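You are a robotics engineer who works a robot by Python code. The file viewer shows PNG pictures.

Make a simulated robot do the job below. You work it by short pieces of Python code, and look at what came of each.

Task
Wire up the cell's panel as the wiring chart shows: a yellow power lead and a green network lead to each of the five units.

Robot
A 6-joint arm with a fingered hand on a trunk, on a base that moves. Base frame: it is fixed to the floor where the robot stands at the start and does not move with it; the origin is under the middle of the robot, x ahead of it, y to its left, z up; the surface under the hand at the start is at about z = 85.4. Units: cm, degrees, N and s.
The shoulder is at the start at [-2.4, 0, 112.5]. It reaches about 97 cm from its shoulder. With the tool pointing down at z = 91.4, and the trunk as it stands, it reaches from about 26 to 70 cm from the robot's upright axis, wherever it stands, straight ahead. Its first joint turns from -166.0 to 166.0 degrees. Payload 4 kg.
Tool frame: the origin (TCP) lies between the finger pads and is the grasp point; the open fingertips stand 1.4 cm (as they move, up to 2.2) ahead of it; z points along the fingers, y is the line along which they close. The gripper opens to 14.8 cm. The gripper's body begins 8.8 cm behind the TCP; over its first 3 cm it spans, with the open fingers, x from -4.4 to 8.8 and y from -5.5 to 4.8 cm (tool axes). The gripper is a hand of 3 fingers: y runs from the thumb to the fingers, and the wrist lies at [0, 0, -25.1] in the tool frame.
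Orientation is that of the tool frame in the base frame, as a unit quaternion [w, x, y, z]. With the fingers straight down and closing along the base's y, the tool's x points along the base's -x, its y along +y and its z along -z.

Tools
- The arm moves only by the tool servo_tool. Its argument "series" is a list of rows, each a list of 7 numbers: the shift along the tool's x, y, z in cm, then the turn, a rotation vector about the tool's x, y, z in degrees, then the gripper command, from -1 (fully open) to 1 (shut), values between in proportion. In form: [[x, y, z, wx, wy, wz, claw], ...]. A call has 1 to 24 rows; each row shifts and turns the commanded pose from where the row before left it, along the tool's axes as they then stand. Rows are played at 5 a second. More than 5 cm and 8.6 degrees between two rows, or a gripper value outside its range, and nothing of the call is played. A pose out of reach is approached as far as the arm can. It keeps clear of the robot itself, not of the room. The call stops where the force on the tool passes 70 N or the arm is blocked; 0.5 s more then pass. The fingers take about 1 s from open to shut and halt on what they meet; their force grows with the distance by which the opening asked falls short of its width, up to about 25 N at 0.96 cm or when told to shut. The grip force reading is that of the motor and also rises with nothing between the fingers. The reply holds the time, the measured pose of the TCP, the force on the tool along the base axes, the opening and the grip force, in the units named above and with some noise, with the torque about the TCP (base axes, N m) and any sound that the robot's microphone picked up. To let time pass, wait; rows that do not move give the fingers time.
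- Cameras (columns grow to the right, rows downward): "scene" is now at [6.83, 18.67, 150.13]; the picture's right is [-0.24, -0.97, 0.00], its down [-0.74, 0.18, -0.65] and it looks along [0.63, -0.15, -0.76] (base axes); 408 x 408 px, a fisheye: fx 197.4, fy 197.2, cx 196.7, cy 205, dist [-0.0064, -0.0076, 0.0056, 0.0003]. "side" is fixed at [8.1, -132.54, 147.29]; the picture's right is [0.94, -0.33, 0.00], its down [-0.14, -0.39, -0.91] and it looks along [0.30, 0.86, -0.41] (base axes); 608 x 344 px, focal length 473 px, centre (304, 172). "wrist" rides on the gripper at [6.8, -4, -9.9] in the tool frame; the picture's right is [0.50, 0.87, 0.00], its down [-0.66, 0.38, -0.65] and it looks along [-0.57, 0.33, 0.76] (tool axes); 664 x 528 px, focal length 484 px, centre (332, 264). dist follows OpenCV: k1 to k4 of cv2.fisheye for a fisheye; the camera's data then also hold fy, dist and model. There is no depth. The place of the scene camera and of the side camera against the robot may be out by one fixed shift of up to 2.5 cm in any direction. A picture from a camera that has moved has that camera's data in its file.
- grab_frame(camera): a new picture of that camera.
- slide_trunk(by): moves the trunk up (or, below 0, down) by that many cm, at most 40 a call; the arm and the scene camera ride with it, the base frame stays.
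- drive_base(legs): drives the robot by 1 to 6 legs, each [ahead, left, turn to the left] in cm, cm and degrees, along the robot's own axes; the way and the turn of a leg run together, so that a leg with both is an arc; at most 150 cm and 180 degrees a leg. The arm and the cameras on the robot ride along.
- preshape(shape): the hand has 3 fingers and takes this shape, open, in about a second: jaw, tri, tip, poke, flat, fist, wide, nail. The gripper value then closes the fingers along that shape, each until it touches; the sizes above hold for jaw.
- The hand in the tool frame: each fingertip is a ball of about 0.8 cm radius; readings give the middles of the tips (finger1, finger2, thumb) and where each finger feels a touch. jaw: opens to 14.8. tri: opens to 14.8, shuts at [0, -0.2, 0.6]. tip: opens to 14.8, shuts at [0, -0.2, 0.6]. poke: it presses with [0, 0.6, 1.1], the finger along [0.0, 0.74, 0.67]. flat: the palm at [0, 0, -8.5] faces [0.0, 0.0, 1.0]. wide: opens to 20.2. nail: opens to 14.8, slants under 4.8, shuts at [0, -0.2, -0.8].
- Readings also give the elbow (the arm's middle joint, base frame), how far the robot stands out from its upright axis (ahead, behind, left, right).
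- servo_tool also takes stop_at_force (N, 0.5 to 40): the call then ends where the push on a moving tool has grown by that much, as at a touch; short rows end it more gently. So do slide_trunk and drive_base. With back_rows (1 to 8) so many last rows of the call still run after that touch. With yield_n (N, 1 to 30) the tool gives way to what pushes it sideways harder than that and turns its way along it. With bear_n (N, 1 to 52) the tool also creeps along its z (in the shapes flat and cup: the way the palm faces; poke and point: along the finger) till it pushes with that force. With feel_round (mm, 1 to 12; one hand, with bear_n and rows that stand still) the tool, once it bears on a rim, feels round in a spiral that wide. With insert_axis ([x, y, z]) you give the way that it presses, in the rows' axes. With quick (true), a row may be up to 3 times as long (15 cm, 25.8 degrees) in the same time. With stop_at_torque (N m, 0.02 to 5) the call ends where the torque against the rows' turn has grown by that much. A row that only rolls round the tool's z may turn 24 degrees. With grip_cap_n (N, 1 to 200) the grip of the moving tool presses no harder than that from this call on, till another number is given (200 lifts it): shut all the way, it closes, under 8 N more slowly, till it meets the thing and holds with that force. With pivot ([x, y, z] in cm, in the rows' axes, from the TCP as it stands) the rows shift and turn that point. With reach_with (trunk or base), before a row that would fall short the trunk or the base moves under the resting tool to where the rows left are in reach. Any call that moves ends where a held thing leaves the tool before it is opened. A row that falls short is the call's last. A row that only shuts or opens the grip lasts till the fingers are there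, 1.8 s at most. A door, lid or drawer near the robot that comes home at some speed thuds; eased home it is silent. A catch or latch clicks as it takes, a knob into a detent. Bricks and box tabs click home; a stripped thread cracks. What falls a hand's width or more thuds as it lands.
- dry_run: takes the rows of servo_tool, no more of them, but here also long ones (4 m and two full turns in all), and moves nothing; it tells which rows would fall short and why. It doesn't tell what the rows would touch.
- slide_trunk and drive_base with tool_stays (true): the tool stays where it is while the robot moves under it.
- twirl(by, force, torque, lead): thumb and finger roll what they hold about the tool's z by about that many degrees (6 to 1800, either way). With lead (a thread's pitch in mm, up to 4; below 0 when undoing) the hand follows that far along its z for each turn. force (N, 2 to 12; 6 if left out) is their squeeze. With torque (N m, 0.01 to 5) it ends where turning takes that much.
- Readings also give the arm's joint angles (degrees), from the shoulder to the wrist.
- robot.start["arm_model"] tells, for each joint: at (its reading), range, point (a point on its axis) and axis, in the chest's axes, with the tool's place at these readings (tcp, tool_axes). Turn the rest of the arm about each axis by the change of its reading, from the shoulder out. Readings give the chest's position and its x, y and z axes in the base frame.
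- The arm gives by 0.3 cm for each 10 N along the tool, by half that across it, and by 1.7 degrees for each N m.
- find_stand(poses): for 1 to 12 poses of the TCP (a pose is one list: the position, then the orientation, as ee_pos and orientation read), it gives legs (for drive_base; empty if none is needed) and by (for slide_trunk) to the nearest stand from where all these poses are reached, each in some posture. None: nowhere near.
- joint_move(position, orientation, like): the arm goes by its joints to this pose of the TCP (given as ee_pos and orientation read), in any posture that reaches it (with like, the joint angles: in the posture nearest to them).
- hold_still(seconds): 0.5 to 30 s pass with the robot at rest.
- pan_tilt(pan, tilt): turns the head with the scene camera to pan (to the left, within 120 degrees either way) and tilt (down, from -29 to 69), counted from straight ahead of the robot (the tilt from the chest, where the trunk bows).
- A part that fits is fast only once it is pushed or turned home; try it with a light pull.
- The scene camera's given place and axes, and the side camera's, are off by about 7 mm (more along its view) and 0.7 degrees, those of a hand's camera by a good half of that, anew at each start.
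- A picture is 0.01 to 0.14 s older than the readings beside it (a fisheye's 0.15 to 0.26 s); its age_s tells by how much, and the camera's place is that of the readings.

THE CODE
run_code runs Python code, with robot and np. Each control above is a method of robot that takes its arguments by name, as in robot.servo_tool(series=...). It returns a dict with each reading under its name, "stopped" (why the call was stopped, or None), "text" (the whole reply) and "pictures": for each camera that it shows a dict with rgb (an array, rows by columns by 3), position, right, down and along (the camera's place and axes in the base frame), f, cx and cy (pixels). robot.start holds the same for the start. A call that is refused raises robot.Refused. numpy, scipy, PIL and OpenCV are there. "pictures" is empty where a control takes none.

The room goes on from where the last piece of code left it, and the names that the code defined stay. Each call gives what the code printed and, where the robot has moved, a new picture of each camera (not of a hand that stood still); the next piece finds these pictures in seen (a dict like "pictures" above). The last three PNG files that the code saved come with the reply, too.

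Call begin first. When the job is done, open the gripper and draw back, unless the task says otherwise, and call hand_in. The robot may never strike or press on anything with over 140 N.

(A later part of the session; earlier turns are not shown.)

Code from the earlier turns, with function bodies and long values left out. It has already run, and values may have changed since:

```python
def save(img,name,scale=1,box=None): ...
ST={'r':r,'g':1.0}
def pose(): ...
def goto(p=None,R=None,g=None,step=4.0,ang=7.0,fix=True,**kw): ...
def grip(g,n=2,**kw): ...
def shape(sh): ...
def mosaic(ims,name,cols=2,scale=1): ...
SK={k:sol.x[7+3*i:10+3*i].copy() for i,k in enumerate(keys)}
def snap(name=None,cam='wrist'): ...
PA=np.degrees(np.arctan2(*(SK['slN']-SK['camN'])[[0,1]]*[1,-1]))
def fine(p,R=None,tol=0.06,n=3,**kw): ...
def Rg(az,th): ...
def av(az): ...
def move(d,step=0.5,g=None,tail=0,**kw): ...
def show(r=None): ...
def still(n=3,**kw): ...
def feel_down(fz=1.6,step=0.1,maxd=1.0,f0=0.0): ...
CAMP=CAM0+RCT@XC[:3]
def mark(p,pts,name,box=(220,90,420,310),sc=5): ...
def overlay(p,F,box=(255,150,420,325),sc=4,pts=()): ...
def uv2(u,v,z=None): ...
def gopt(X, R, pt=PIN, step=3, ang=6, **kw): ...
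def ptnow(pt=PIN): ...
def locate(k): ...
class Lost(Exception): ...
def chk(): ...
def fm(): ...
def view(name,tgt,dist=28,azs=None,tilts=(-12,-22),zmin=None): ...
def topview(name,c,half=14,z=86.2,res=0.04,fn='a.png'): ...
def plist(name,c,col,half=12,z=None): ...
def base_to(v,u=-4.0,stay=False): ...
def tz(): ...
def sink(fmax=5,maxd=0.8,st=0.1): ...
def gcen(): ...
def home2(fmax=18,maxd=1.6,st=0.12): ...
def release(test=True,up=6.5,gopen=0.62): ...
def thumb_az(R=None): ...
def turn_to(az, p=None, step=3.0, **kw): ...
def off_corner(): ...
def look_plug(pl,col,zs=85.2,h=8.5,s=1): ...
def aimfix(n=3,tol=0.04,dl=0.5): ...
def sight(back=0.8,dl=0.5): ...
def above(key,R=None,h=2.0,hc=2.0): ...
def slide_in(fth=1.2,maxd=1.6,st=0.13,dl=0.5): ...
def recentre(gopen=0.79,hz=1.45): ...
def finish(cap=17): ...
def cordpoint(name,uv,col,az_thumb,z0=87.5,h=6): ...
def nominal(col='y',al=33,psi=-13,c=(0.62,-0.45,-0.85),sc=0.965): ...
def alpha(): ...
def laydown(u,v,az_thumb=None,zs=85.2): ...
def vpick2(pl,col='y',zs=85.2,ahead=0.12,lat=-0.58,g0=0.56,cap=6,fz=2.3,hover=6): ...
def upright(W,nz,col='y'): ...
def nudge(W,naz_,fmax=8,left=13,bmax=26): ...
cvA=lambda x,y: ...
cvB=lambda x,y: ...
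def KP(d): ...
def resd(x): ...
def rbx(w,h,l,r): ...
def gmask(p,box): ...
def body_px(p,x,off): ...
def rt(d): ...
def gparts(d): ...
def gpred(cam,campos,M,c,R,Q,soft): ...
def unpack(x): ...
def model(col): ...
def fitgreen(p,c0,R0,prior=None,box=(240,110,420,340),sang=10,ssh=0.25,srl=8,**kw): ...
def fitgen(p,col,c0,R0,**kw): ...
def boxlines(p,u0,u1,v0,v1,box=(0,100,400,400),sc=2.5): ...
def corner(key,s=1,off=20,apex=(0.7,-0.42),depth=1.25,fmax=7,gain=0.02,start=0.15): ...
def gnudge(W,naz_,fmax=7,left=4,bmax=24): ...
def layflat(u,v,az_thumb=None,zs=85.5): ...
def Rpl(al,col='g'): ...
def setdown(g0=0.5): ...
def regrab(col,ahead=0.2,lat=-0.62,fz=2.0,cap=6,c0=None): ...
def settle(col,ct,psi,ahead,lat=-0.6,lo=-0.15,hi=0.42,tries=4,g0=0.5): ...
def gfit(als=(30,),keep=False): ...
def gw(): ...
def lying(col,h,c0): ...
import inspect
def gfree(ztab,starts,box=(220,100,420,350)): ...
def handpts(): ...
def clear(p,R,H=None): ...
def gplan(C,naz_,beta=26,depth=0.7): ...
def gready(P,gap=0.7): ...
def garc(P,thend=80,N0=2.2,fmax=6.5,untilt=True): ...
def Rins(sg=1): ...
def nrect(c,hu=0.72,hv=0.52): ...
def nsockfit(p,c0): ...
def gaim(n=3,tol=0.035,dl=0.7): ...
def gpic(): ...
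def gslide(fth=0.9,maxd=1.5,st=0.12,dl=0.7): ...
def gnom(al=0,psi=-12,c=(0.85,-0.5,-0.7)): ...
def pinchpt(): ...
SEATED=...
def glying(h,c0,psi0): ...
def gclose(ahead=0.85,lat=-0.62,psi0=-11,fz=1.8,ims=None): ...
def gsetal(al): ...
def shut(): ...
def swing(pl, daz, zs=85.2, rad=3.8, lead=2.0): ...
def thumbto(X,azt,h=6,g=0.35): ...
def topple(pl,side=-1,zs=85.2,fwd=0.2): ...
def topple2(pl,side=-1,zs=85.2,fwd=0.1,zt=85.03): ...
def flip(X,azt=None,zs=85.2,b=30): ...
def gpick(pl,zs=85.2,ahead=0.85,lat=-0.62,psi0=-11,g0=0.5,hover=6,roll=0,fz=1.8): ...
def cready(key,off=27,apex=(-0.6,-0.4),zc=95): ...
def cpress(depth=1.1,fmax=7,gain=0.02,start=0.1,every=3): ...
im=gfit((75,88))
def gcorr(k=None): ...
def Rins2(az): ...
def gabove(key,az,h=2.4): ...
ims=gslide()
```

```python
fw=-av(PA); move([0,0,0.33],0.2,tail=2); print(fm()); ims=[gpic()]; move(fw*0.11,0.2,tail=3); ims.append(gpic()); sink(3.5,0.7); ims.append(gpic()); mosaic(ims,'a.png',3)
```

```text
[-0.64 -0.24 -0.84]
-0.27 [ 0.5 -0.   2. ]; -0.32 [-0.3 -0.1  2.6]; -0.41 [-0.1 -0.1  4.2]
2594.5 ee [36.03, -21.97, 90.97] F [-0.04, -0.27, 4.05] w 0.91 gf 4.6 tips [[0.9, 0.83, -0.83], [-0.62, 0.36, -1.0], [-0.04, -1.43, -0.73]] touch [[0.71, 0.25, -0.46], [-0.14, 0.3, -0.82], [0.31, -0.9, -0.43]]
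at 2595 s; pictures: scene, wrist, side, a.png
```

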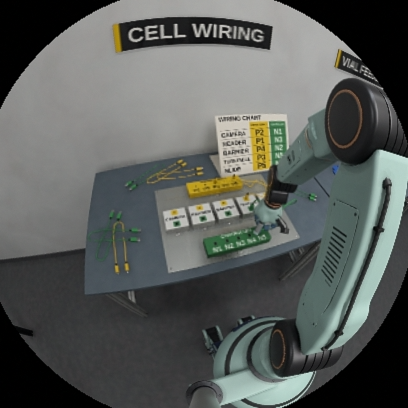

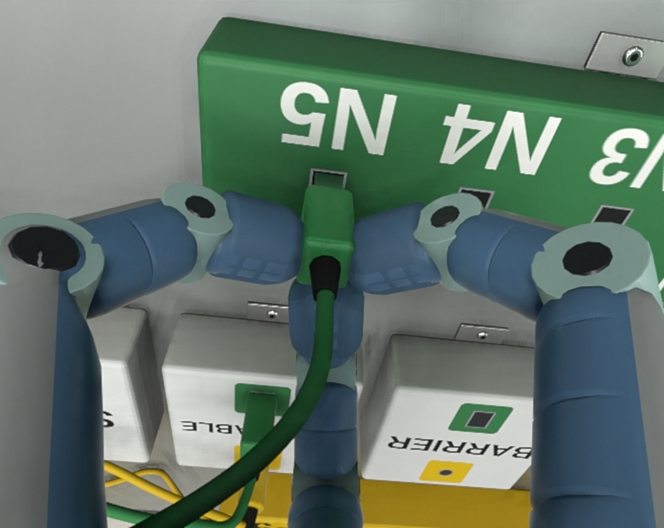

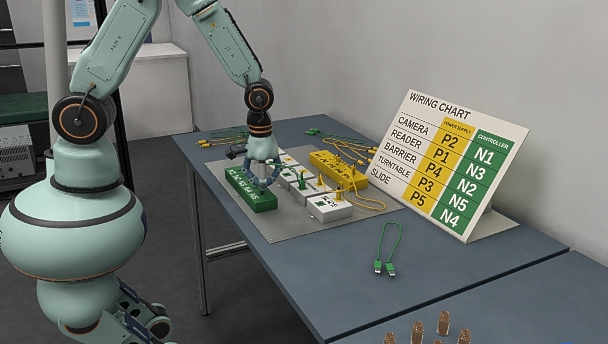

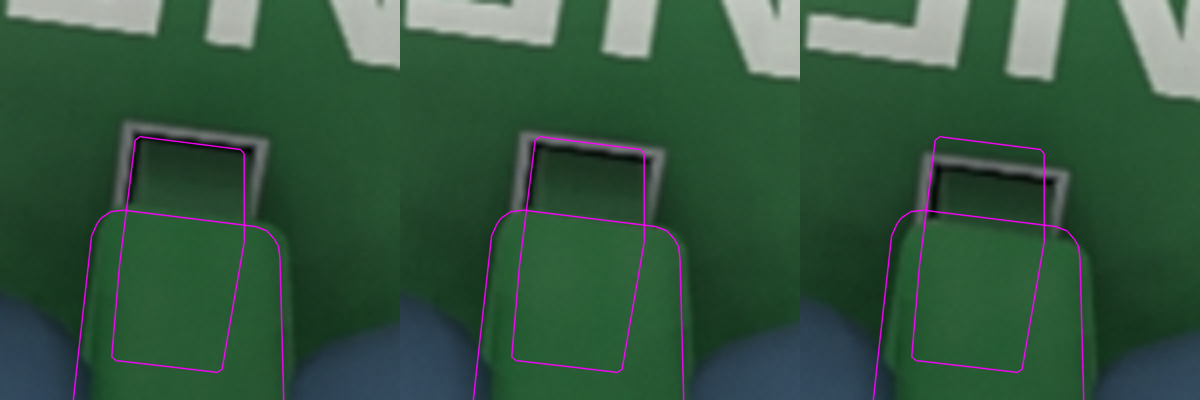

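```python
grip(1.0,3,grip_cap_n=11); sink(8,0.7); ims=[gpic()]; chk(); grip(1.0,3,grip_cap_n=17); h=home2(fmax=20); print(h); ims.append(gpic()); mosaic(ims,'a.png',2)
```

```text
-0.54 [-0.5 -0.3  3.5]; -0.56 [-0.5  0.2  3.1]; -0.63 [-0.5 -0.9  4.4]; -0.59 [-0.4  0.6  5.4]; -0.64 [-0.2  0.8  6.5]; -0.79 [0.1 0.4 7.9]; -0.97 [ 0.5 -0.7  8.2]
2601.5 ee [36.1, -21.97, 90.41] F [0.57, -0.87, 8.06] w 0.86 gf 10.9 tips [[0.9, 0.83, -0.83], [-0.68, 0.46, -1.06], [-0.04, -1.43, -0.73]] touch [[0.74, 0.46, -0.31], [0.08, 0.38, -0.51], [0.32, -0.87, -0.28]]
1.63 [ 0.9 -0.3  8.9] d0.2; 1.58 [0.5 0.5 9.4] d0.2; 1.50 [ 2.4  0.3 10.9] d0.3; 1.12 [ 5.1 -2.6  8.4] d0.5
2605.8 ee [36.36, -22.1, 89.88] F [5.14, -2.57, 8.39] w 0.6 gf 17.0 tips [[0.33, 0.95, -1.18], [-0.43, -0.02, -1.35], [0.0, -1.25, -0.8]] touch [[0.31, 0.5, -1.13], None, [0.3, -0.77, -0.39]]
False
at 2606 s; pictures: scene, wrist, side, a.png
```

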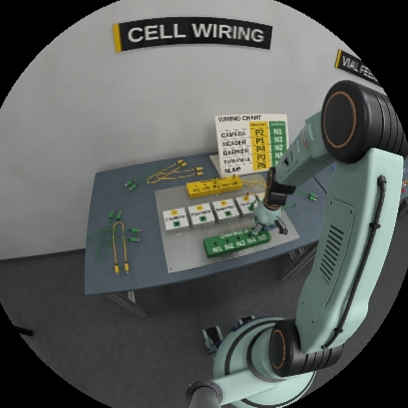

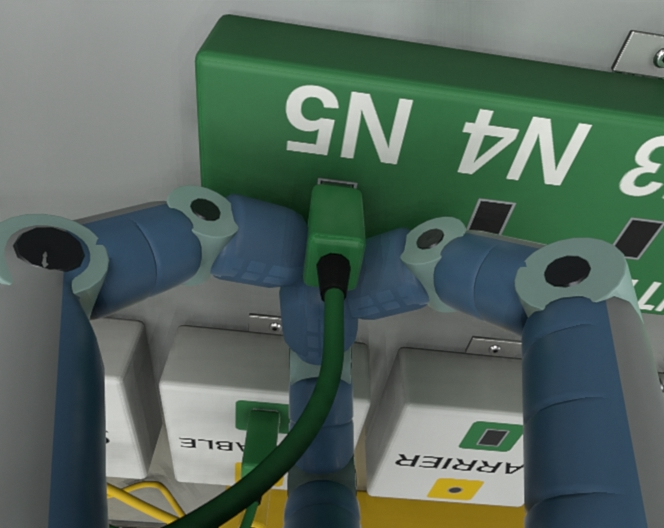

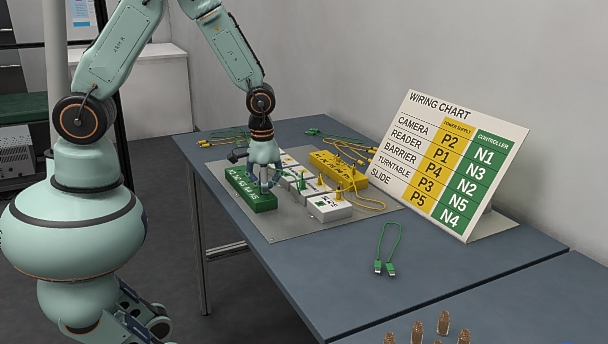

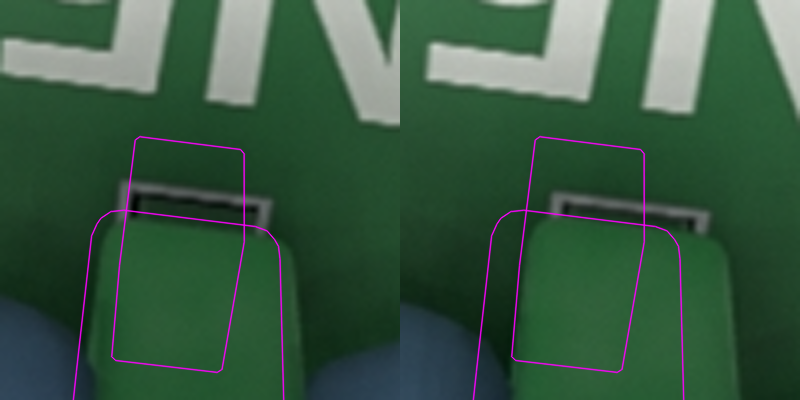

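```python
def gregrip(S,azt,zt=1.45,gopen=0.68):
    f=fm()[2]; move([0,0,min(0.25,f*0.03)],0.25,tail=1); grip(1.0,1,grip_cap_n=6); grip(gopen,3); R=Rg(azt,0)
    P=np.r_[S[:2],88.76+zt]-R@[0,-0.05,0]; p0=pose()[0]; goto(np.r_[P[:2],p0[2]],R,step=0.2,ang=4); fine(P,R,step=0.2); im=mark(snap(),[(S,(255,0,0))],None,(240,140,420,350),2)
    grip(0.95,4,grip_cap_n=6); show(); print('centre',gcen()); return [im,mark(snap(),[],None,(240,140,420,350),2)]
ims=gregrip(ST['c'],277.6); mosaic(ims,'a.png',2)
```

```text
goto err 0.5668086145430661 0.11917889993287509
2615.4 ee [35.31, -22.09, 90.13] F [0.31, 0.77, 0.4] w 1.24 gf 4.8 tips [[1.35, 0.69, -0.79], [-1.3, 0.7, -0.83], [0.04, -1.42, -0.79]] touch [[0.69, 0.49, -0.81], [-0.76, 0.45, -0.74], [0.02, -0.85, -0.81]]
centre (array([0.02, 0.05]), np.float64(1.4725799878206802))
at 2615 s; pictures: scene, wrist, side, a.png
```

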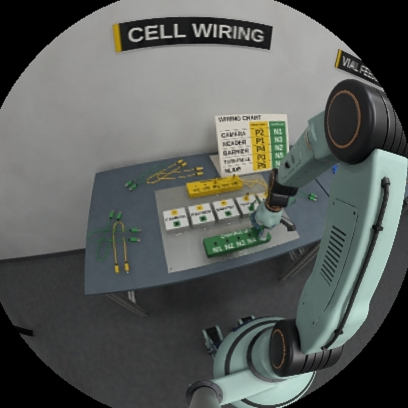

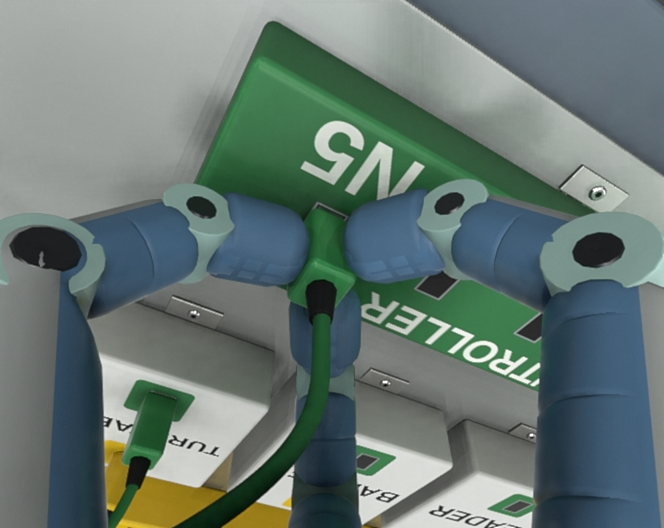

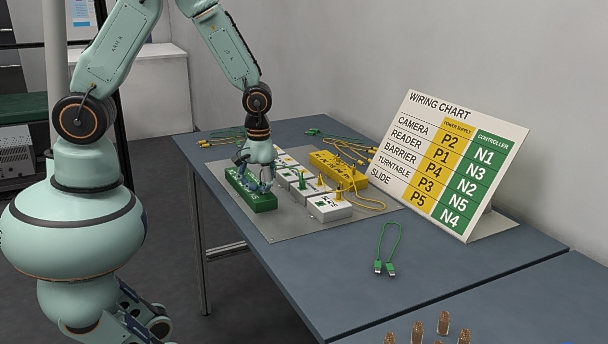

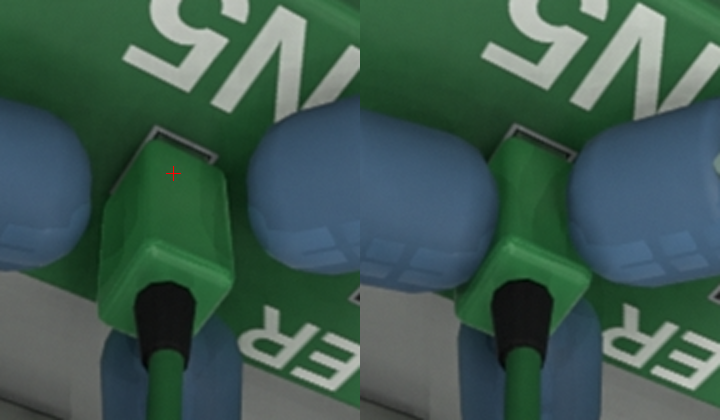

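```python
h,im=finish(); print(h)
if h: print(release()); SEATED.append('N5')
save(im,'a.png')
```

```text
1.46 [0.8 0.6 5.6] d0.2; 1.31 [0.4 1.1 8.1] d0.2; 1.28 [ 0.4  0.7 10.7] d0.2; 1.18 [0.6 0.4 9.6] d0.2; 1.00 [0.8 0.6 8.9] d0.2['heard: snap']; 1.02 [0.3 0.2 8.9] d0.2; 0.99 [ 0.1  0.7 10.9] d0.2; 0.97 [ 0.2  0.5 13.5] d0.2; 0.93 [ 0.4  0.6 16.2] d0.1
2625.2 ee [35.31, -22.14, 89.69] F [0.4, 0.64, 16.21] w 1.33 gf 17.0 tips [[1.26, 0.66, -0.98], [-1.3, 0.7, -0.83], [0.0, -1.27, -0.9]] touch [[0.74, 0.63, -0.48], [-0.8, 0.63, -0.41], [0.0, -0.73, -0.59]]
True
pull 1.11 [ 0.88  0.25 -2.87]
2639.8 ee [35.29, -22.08, 96.38] F [-0.6, -0.22, 0.23] w 2.86 gf 0.1 tips [[1.86, 1.08, -0.77], [-1.93, 1.24, -0.88], [0.0, -2.19, -0.83]] touch None
True
at 2640 s; pictures: scene, wrist, side, a.png
```

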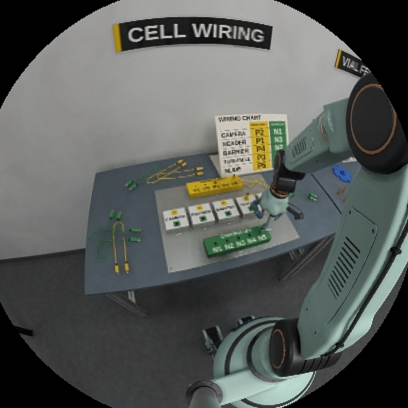

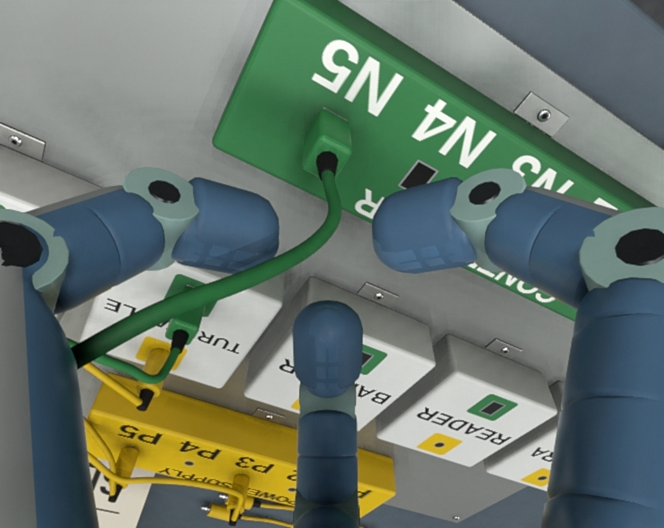

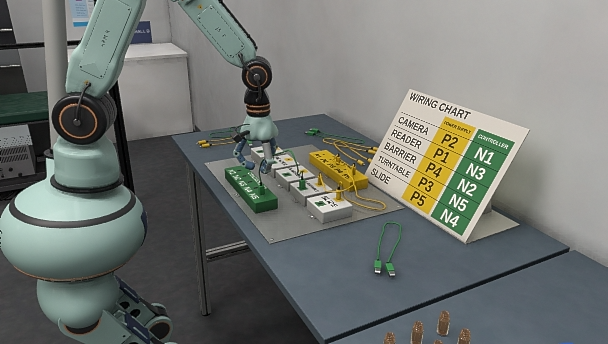

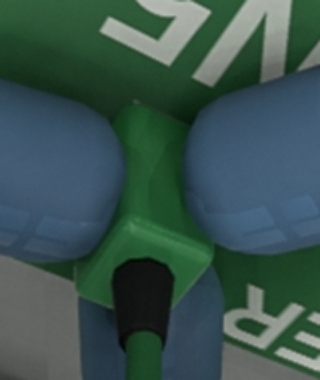

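```python
move([0,0,9],1.0,stop_at_force=3,tail=2); show(); grip(-0.6,4)
tgt=uv2(40,-33,88); p=view('v0',tgt,dist=36); im0=topview('v0',tgt,half=18,z=88.76,res=0.05,fn=None)
tgt=uv2(48,-59,85.5); p=view('v1',tgt,dist=32); im1=topview('v1',tgt,half=18,res=0.05,fn=None); Y=plist('v1',tgt,'g',half=14); mosaic([im0,im1],'a.png',2)
```

```text
2644.0 ee [35.41, -22.17, 105.52] F [-0.16, -0.06, -0.36] w 2.86 gf 0.2 tips [[1.86, 1.08, -0.77], [-1.93, 1.24, -0.88], [0.0, -2.19, -0.83]] touch None
  plug [ 43.95 -64.02] az -118.6 2.61 1.59
  plug [ 45.66 -66.04] az -105.5 2.61 1.63
at 2652 s; pictures: scene, wrist, side, a.png
```

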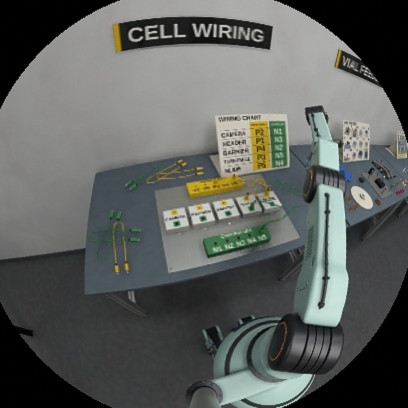

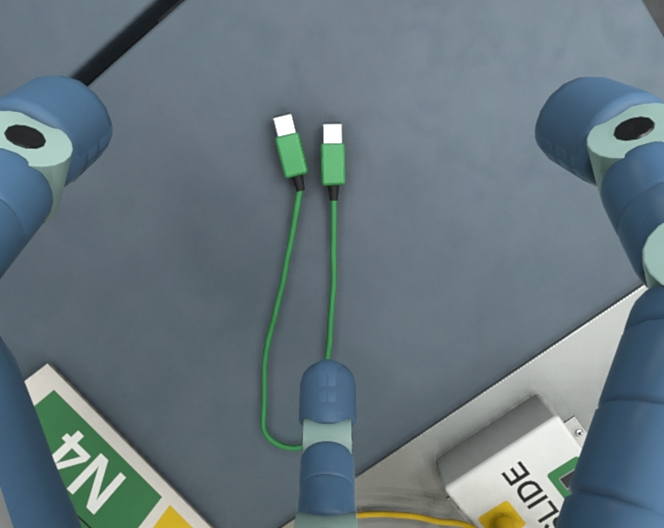

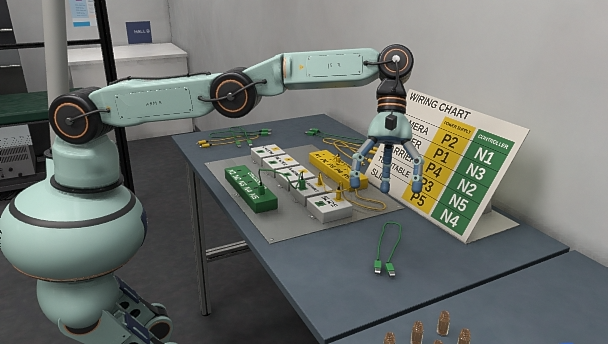

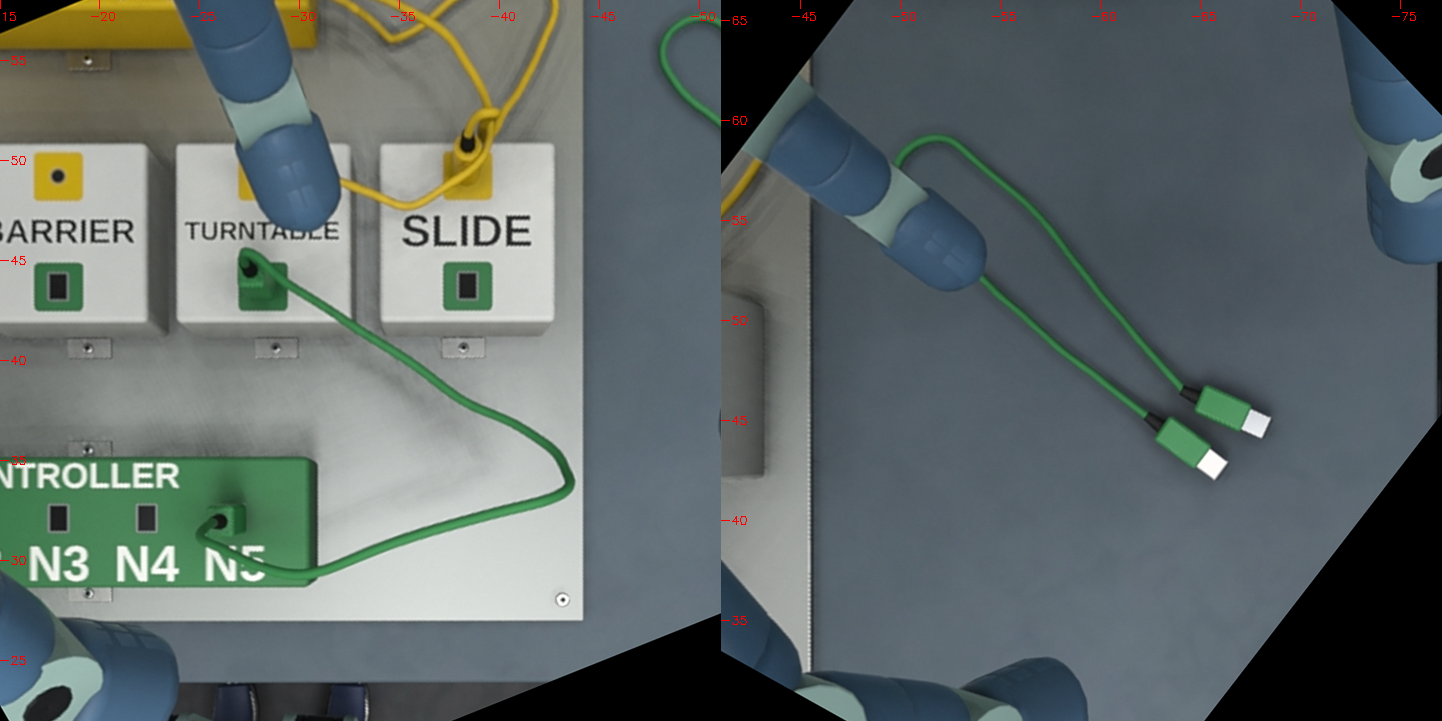

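```python
goto(uv2(42,-56,102),Rg(-75,0)); base_to(-44,u=-4,stay=True)
def drag(pl,d,azt,zs=85.2,top=1.2,fwd=0.3):
    X=np.array(pl['c'])+av(pl['az'])*fwd; X[2]=zs+top
    p,R=thumbto(X,azt); B=(100,60,400,340); ims=[mark(snap(),[(X,(255,0,0))],None,B,1.6)]
    move([0,0,-0.9],0.3,stop_at_force=2); ok,f=feel_down(0.9,0.08,0.9); print('touch',ok,pose()[0][2],ST['r'].get('touch'))
    if not ok or abs(pose()[0][2]-X[2]+0.15)>0.4: raise Lost('odd touch')
    n=int(np.ceil(np.linalg.norm(d)/0.9)); out=[]
    for j in range(n):
        dz=float(np.clip((fm()[2]-1.4)*0.04,-0.06,0.1)); move(np.array(d)/n+[0,0,dz],0.3,tail=2); out.append(str(np.round(fm(),1)))
    print(out); ims.append(mark(snap(),[],None,B,1.6)); move([0,0,7],1.0,tail=3); return ims
A=look_plug(Y[0],'g',85.2); ims=drag(A,av(A['az']-100)*4.5,A['az']+90); grip(-0.2,4); p=snap('v2'); ims.append(p['rgb']); mosaic(ims,'a.png',3); Y=plist('v2',A['c'],'g',half=8)
```

```text
base None [ -3.73 -43.29] 7.6 [49.1, -49.68, 102.04]
plug [ 44.03 -63.85] az -116.4 2.71 1.74 moved [0.05 0.18]
touch True 86.26 [None, None, [-0.04, -2.93, -0.01]]
['[ 0.1 -0.2  0.4]', '[ 0.4 -0.2 -0.2]', '[ 0.  -0.4  0.2]', '[0.  0.1 0.2]', '[-0.4 -0.2 -0.2]']
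at 2687 s; pictures: scene, wrist, side, a.png
```

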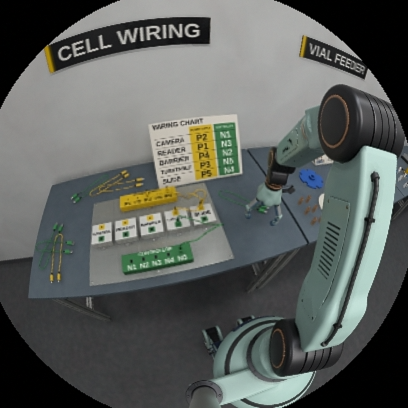

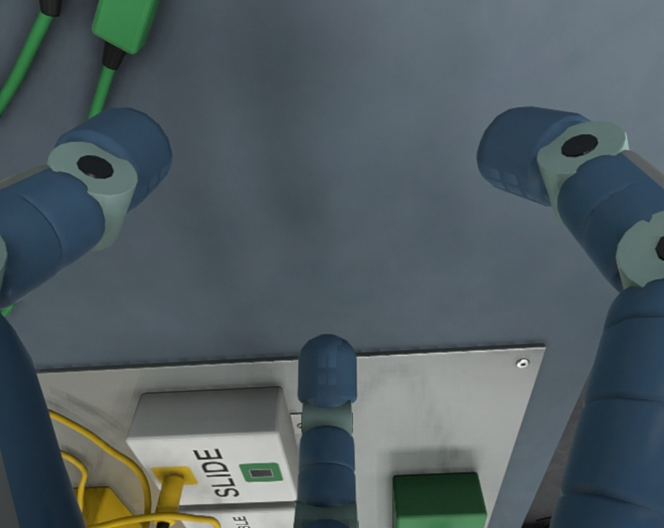

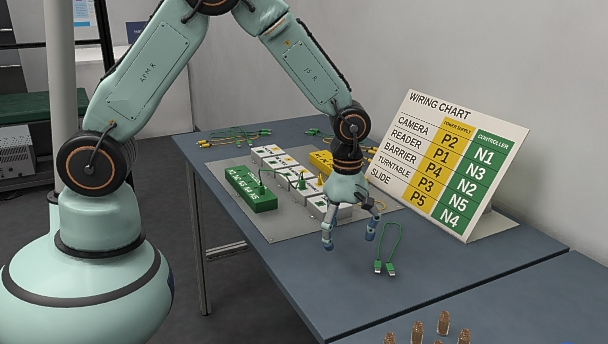

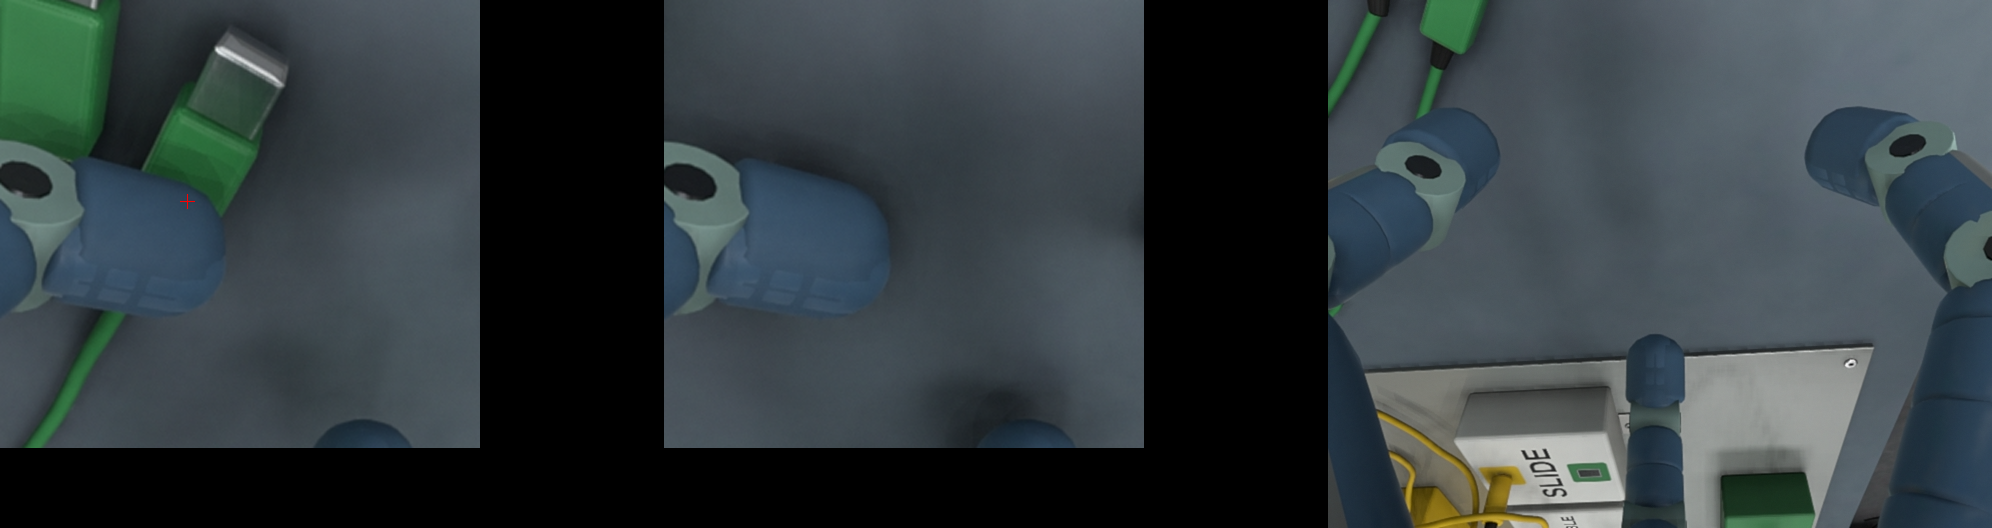

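```python
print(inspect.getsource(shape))
def shift(pl,d,zs=85.2,daz=0,lat=-0.85,g0=0.6,side=1):
    # cage a lying plug with upright fingers and slide it over the table; side=1: thumb on its left
    azt=pl['az']+90*side; R=Rg(azt,0); p=np.array(pl['c'])-R@[0.1*side,lat,0]; p[2]=zs+1.4
    turn_to(azt,p+[0,0,7]); shape('tip'); grip(g0,4,grip_cap_n=5); show(); goto(p+[0,0,2.2],R,step=1.5,stop_at_force=3); fine(p+[0,0,2.0],R); B=(160,60,460,360); ims=[mark(snap(),[],None,B,1.6)]
    move([0,0,-1.7],0.25,stop_at_force=3); ok,f=feel_down(1.0,0.12,0.9); print('touch',ok,pose()[0][2]-p[2],ST['r'].get('touch')); ims.append(mark(snap(),[],None,B,1.6))
    if not ok or abs(pose()[0][2]-p[2]+0.15)>0.45: mosaic(ims,'a.png',2); raise Lost('odd touch')
    move([0,0,0.25],0.25,tail=1); grip(0.72,3); p0=pose()[0]; goto(p0+np.array(d),Rg(azt+daz,0),step=0.5,ang=3,stop_at_force=4); still(3); ims.append(mark(snap(),[],None,B,1.6))
    grip(0.55,3); move([0,0,7],1.0,tail=2); return ims
A=look_plug(A,'g',85.2); ims=shift(A,av(A['az']-100)*7.5); shape('nail'); grip(-0.3,4); p=view('v2',uv2(43,-61,85.5),dist=28); ims.append(topview('v2',uv2(45,-60,85.5),half=12,res=0.05,fn=None)); mosaic(ims,'a.png',4); Y=plist('v2',A['c'],'g',half=10)
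```

```text
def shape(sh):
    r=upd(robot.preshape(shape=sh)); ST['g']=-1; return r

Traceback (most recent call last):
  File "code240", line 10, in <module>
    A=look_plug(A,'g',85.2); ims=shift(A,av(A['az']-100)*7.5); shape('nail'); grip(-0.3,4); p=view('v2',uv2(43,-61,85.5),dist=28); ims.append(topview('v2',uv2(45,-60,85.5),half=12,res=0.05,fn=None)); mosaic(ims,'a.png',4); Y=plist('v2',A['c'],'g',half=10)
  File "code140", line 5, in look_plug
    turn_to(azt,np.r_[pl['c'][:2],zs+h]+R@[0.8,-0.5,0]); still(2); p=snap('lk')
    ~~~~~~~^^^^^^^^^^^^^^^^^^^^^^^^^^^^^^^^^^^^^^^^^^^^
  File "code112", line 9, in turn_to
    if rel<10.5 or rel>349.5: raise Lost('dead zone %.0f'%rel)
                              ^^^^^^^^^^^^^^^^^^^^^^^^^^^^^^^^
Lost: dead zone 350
at 2689 s; pictures: scene, wrist, side
```

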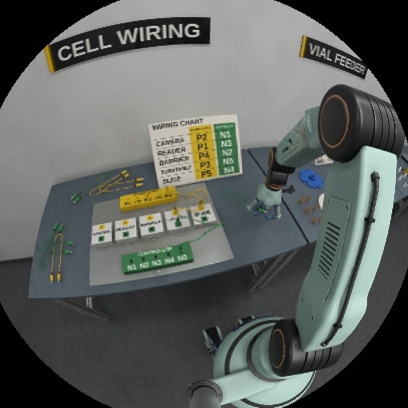

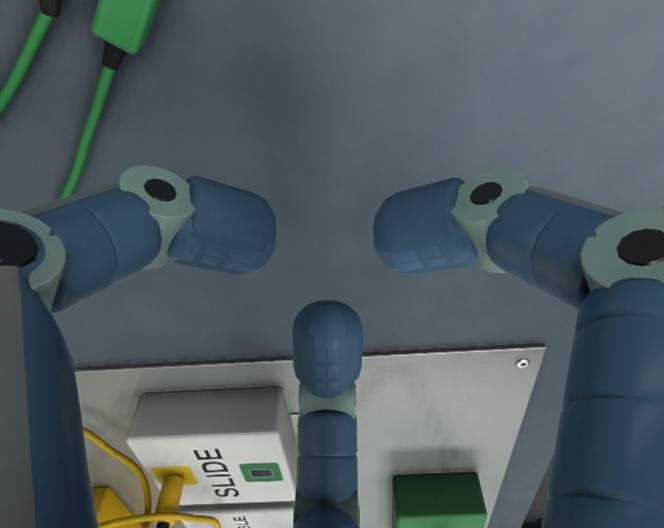

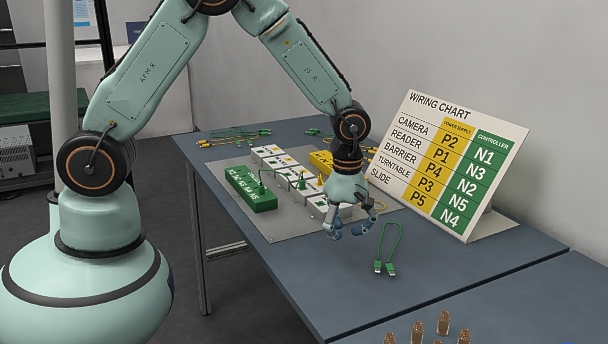

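```python
base_to(-51,u=-4,stay=True)
A=look_plug(A,'g',85.2); ims=shift(A,av(A['az']-100)*7.5,lat=-0.95); shape('nail'); grip(-0.3,4); p=view('v2',uv2(43,-61,85.5),dist=28); ims.append(topview('v2',uv2(45,-60,85.5),half=12,res=0.05,fn=None)); mosaic(ims,'a.png',4); Y=plist('v2',A['c'],'g',half=10)
```

```text
base None [ -4.29 -51.19] 7.8 [45.43, -53.44, 92.94]
plug [ 43.98 -64.01] az -117.0 2.68 1.75 moved [-0.03 -0.16]
2698.7 ee [51.22, -57.07, 93.75] F [0.07, 0.02, 0.04] w 2.97 gf 0.1 tips [[2.06, 1.14, 0.65], [-1.97, 1.08, 0.64], [0.05, -2.34, 0.58]] touch None
touch True -0.1600000000000108 [[2.01, 0.87, 1.5], None, [-0.02, -2.54, 1.12]]
  plug [ 46.25 -66.5 ] az -119.6 2.64 1.64
  plug [ 38.77 -58.5 ] az -131.4 2.64 1.81
at 2725 s; pictures: scene, wrist, side, a.png
```

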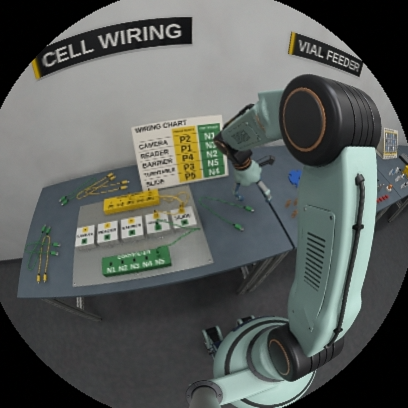

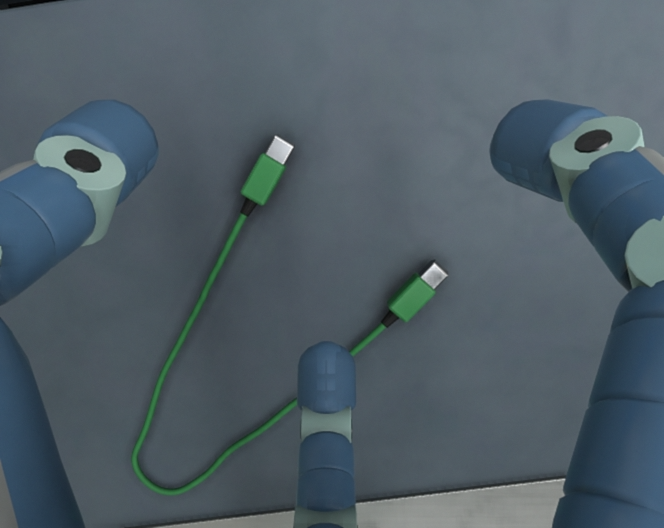

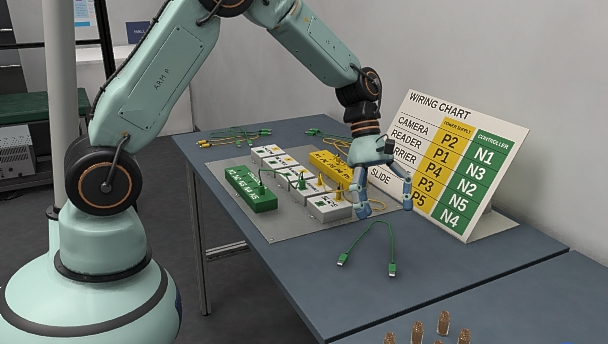

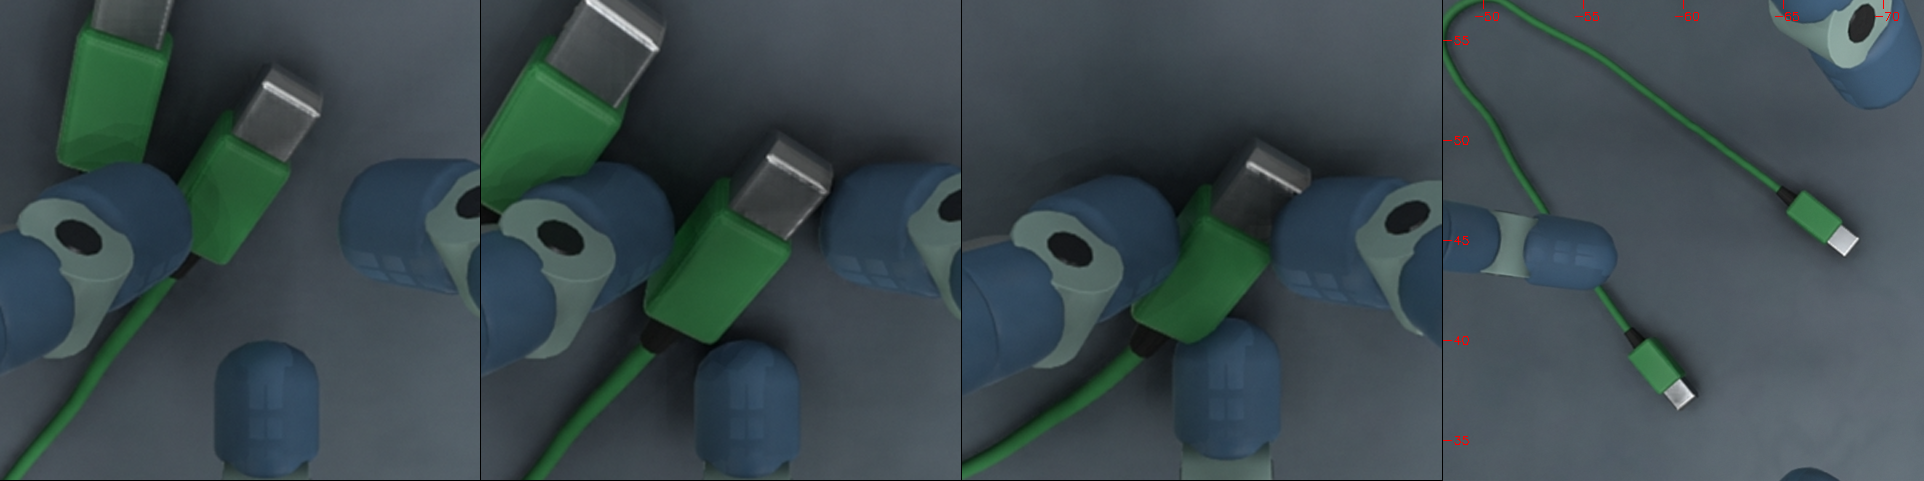

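```python
q=look_plug(Y[1],'g',85.2); gpick(q,ahead=0.62,lat=-0.56,psi0=-7,g0=0.52,fz=3.2)
im=cready('R',zc=94); mosaic([im,gfit((0,),keep=True)],'a.png',2); show()
```

```text
plug [ 38.61 -58.51] az -130.6 2.69 1.77 moved [-0.15 -0.03]
touch at 85.06 [[1.79, 1.05, 0.02], [-1.74, 1.09, -0.01], [0.04, -2.32, -0.01]]
lying c [ 0.55 -0.64 -0.36] psi -4.6 k 1.030 rms 0.12 roll 0
lying c [ 0.55 -0.64 -0.36] psi -4.6 k 1.030 rms 0.12 roll 0
lying c [ 0.67 -0.49 -0.36] psi -4.6 k 1.032 rms 0.11 roll 0
2749.3 ee [46.29, -51.92, 84.91] F [-0.02, -0.03, 2.96] w 1.69 gf 6.6 tips [[1.27, 0.71, -0.96], [-0.98, 0.57, -0.91], [0.03, -1.75, -0.9]] touch [[0.99, 0.18, -0.32], [-0.74, 0.11, -0.88], [0.15, -1.29, -0.68]]
2751.5 ee [46.13, -51.84, 85.61] F [0.09, -0.16, -0.01] w 1.43 gf 3.5 tips [[1.18, 0.9, -0.93], [-0.89, 0.71, -0.89], [-0.04, -1.82, -0.79]] touch [[0.9, 0.23, -0.4], [-0.74, 0.21, -0.84], [0.16, -1.23, -0.77]]
alpha 5 psi -7 yaw -6.4 rms 0.09 T [ 3.34 -0.85 -0.52] c [ 0.93 -0.57 -0.72] w [0.11 0.99 0.07]
alpha 3 psi -8 yaw -7.4 rms 0.09 T [ 3.23 -0.81 -0.44] c [ 0.82 -0.49 -0.58] w [0.13 0.99 0.05]
2758.2 ee [46.82, -37.1, 89.65] F [0.3, 0.8, -0.1] w 1.4 gf 3.6 tips [[1.18, 0.9, -0.93], [-0.88, 0.66, -0.79], [-0.04, -1.82, -0.79]] touch [[0.87, 0.14, -0.48], [-0.7, 0.27, -0.75], [0.12, -1.22, -0.71]]
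at 2758 s; pictures: scene, wrist, side, pick.png, a.png
```

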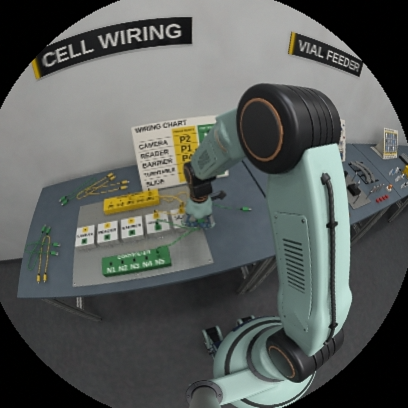

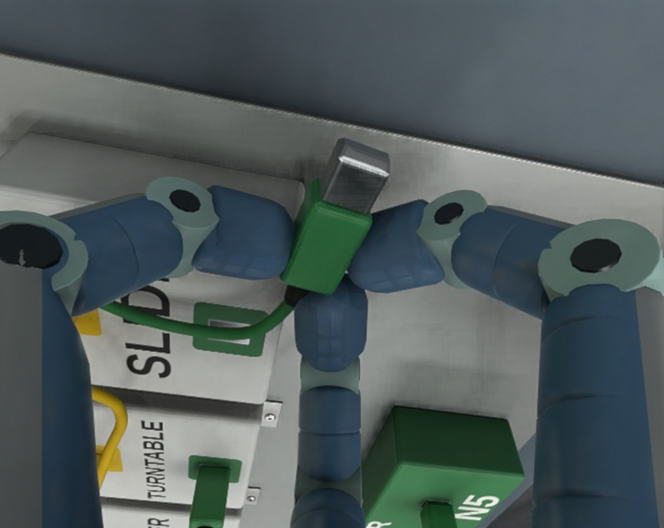

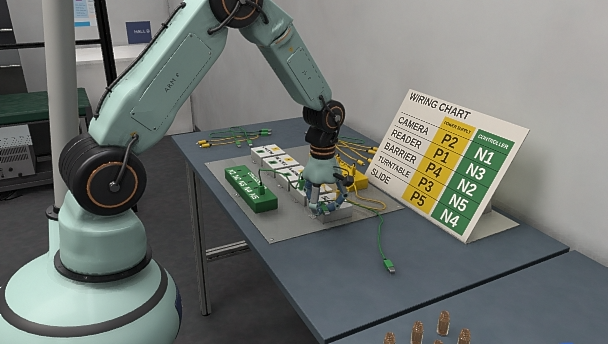

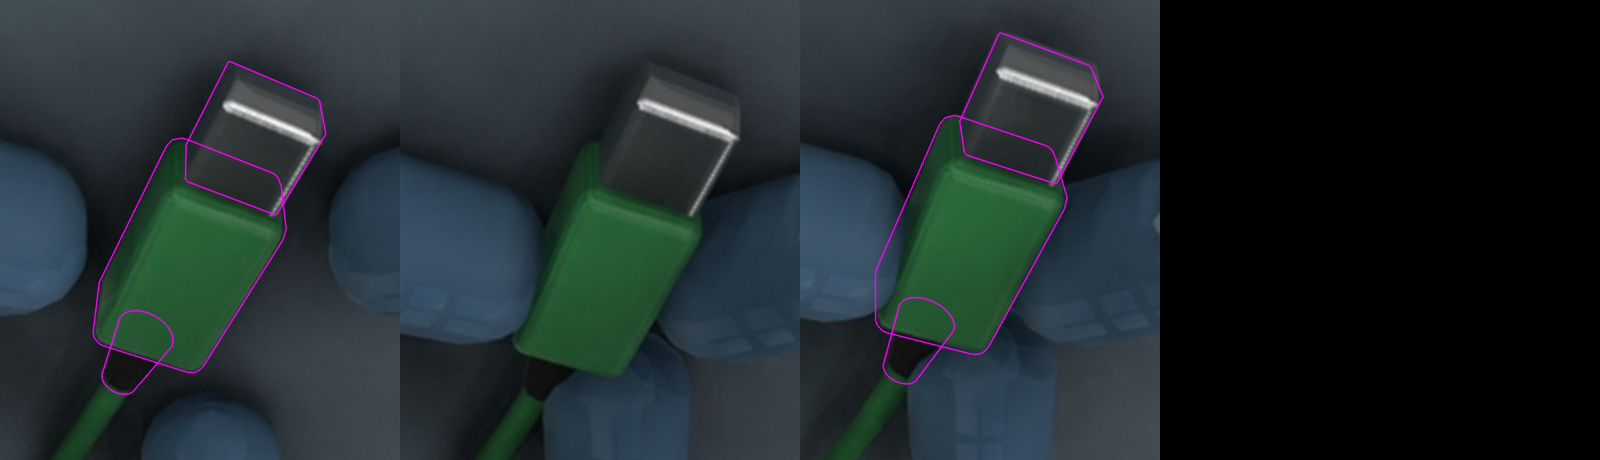

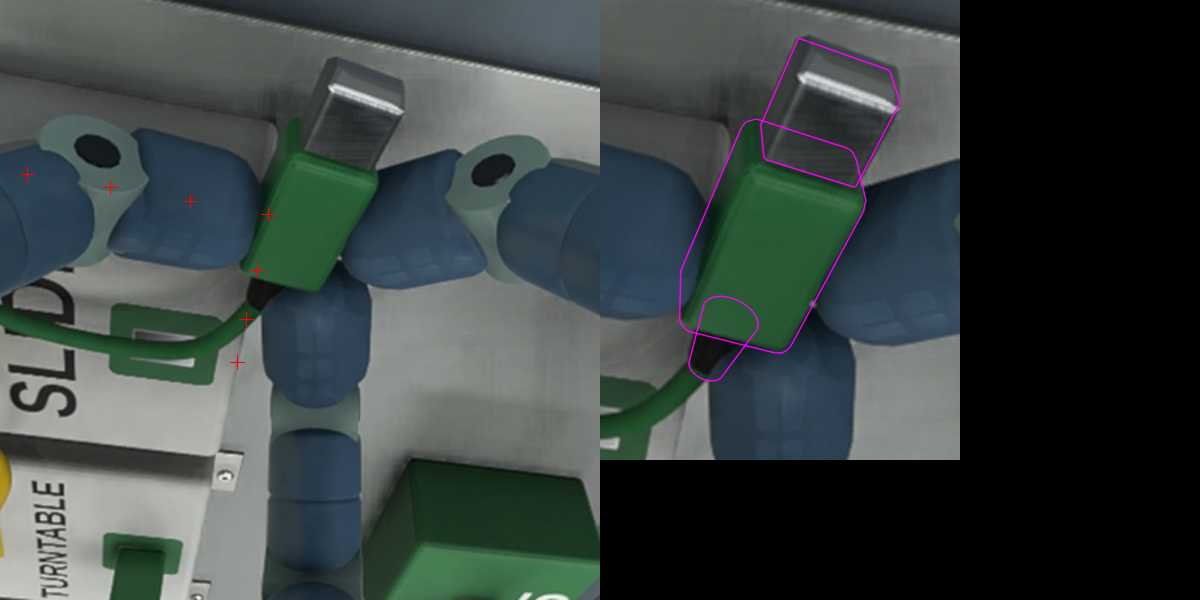

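```python
ims=cpress(0.95); chk(); off_corner(); ims.append(gfit((30,))); mosaic(ims,'a.png',5); show()
for u in(46.5,48,49.5):
    for b in(15,22):
        P=gplan(uv2(u,-42.6,88.76),PA+90,beta=b); print(u,b,P['cl'],round(P['th0']))
```

```text
0.02:[ 0.6 -0.1  0.1] -0.12:[ 0.2 -0.1  0.3] -0.23:[0.1 0.2 0.6] -0.37:[-0.  -0.2 -0.3] -0.46:[ 1.2  0.3 -2. ] -0.51:[ 0.7  1.3 -3.5] -0.41:[ 0.8  1.  -4.5] -0.86:[ 1.3  2.5 -1.2] -0.95:[ 0.8  2.9 -0.8]
[-0.62 -0.51 -0.95]
2767.7 ee [46.73, -37.15, 87.81] F [-2.97, -0.28, 0.84] w 1.29 gf 5.0 tips [[1.11, 0.89, -0.72], [-0.77, 0.76, -0.89], [-0.04, -1.66, -0.76]] touch [[0.91, 0.12, -0.56], [-0.61, 0.23, -0.91], [0.19, -1.08, -0.64]]
alpha 11 psi -10 yaw -9.1 rms 0.14 T [ 3.2  -0.86  0.02] c [ 0.84 -0.44 -0.44] w [0.16 0.98 0.08]
2770.3 ee [46.41, -37.66, 92.34] F [0.04, 0.07, 0.17] w 1.23 gf 3.8 tips [[1.11, 0.89, -0.72], [-0.8, 0.66, -0.89], [-0.04, -1.66, -0.76]] touch [[0.93, 0.17, -0.51], [-0.61, 0.18, -0.77], [0.1, -1.18, -0.72]]
46.5 15 (np.float64(-0.395430052614543), 'sl3') 18
46.5 22 (np.float64(-0.5515110295379447), 'slP_5') 25
48 15 (np.float64(-0.39543005261454134), 'sl3') 18
48 22 (np.float64(-0.40505108843126125), 'sl3') 25
49.5 15 (np.float64(0.3354951243983435), 'sl2') 18
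49.5 22 (np.float64(0.2851627712779372), 'sl2') 25
at 2770 s; pictures: scene, wrist, side, a.png
```

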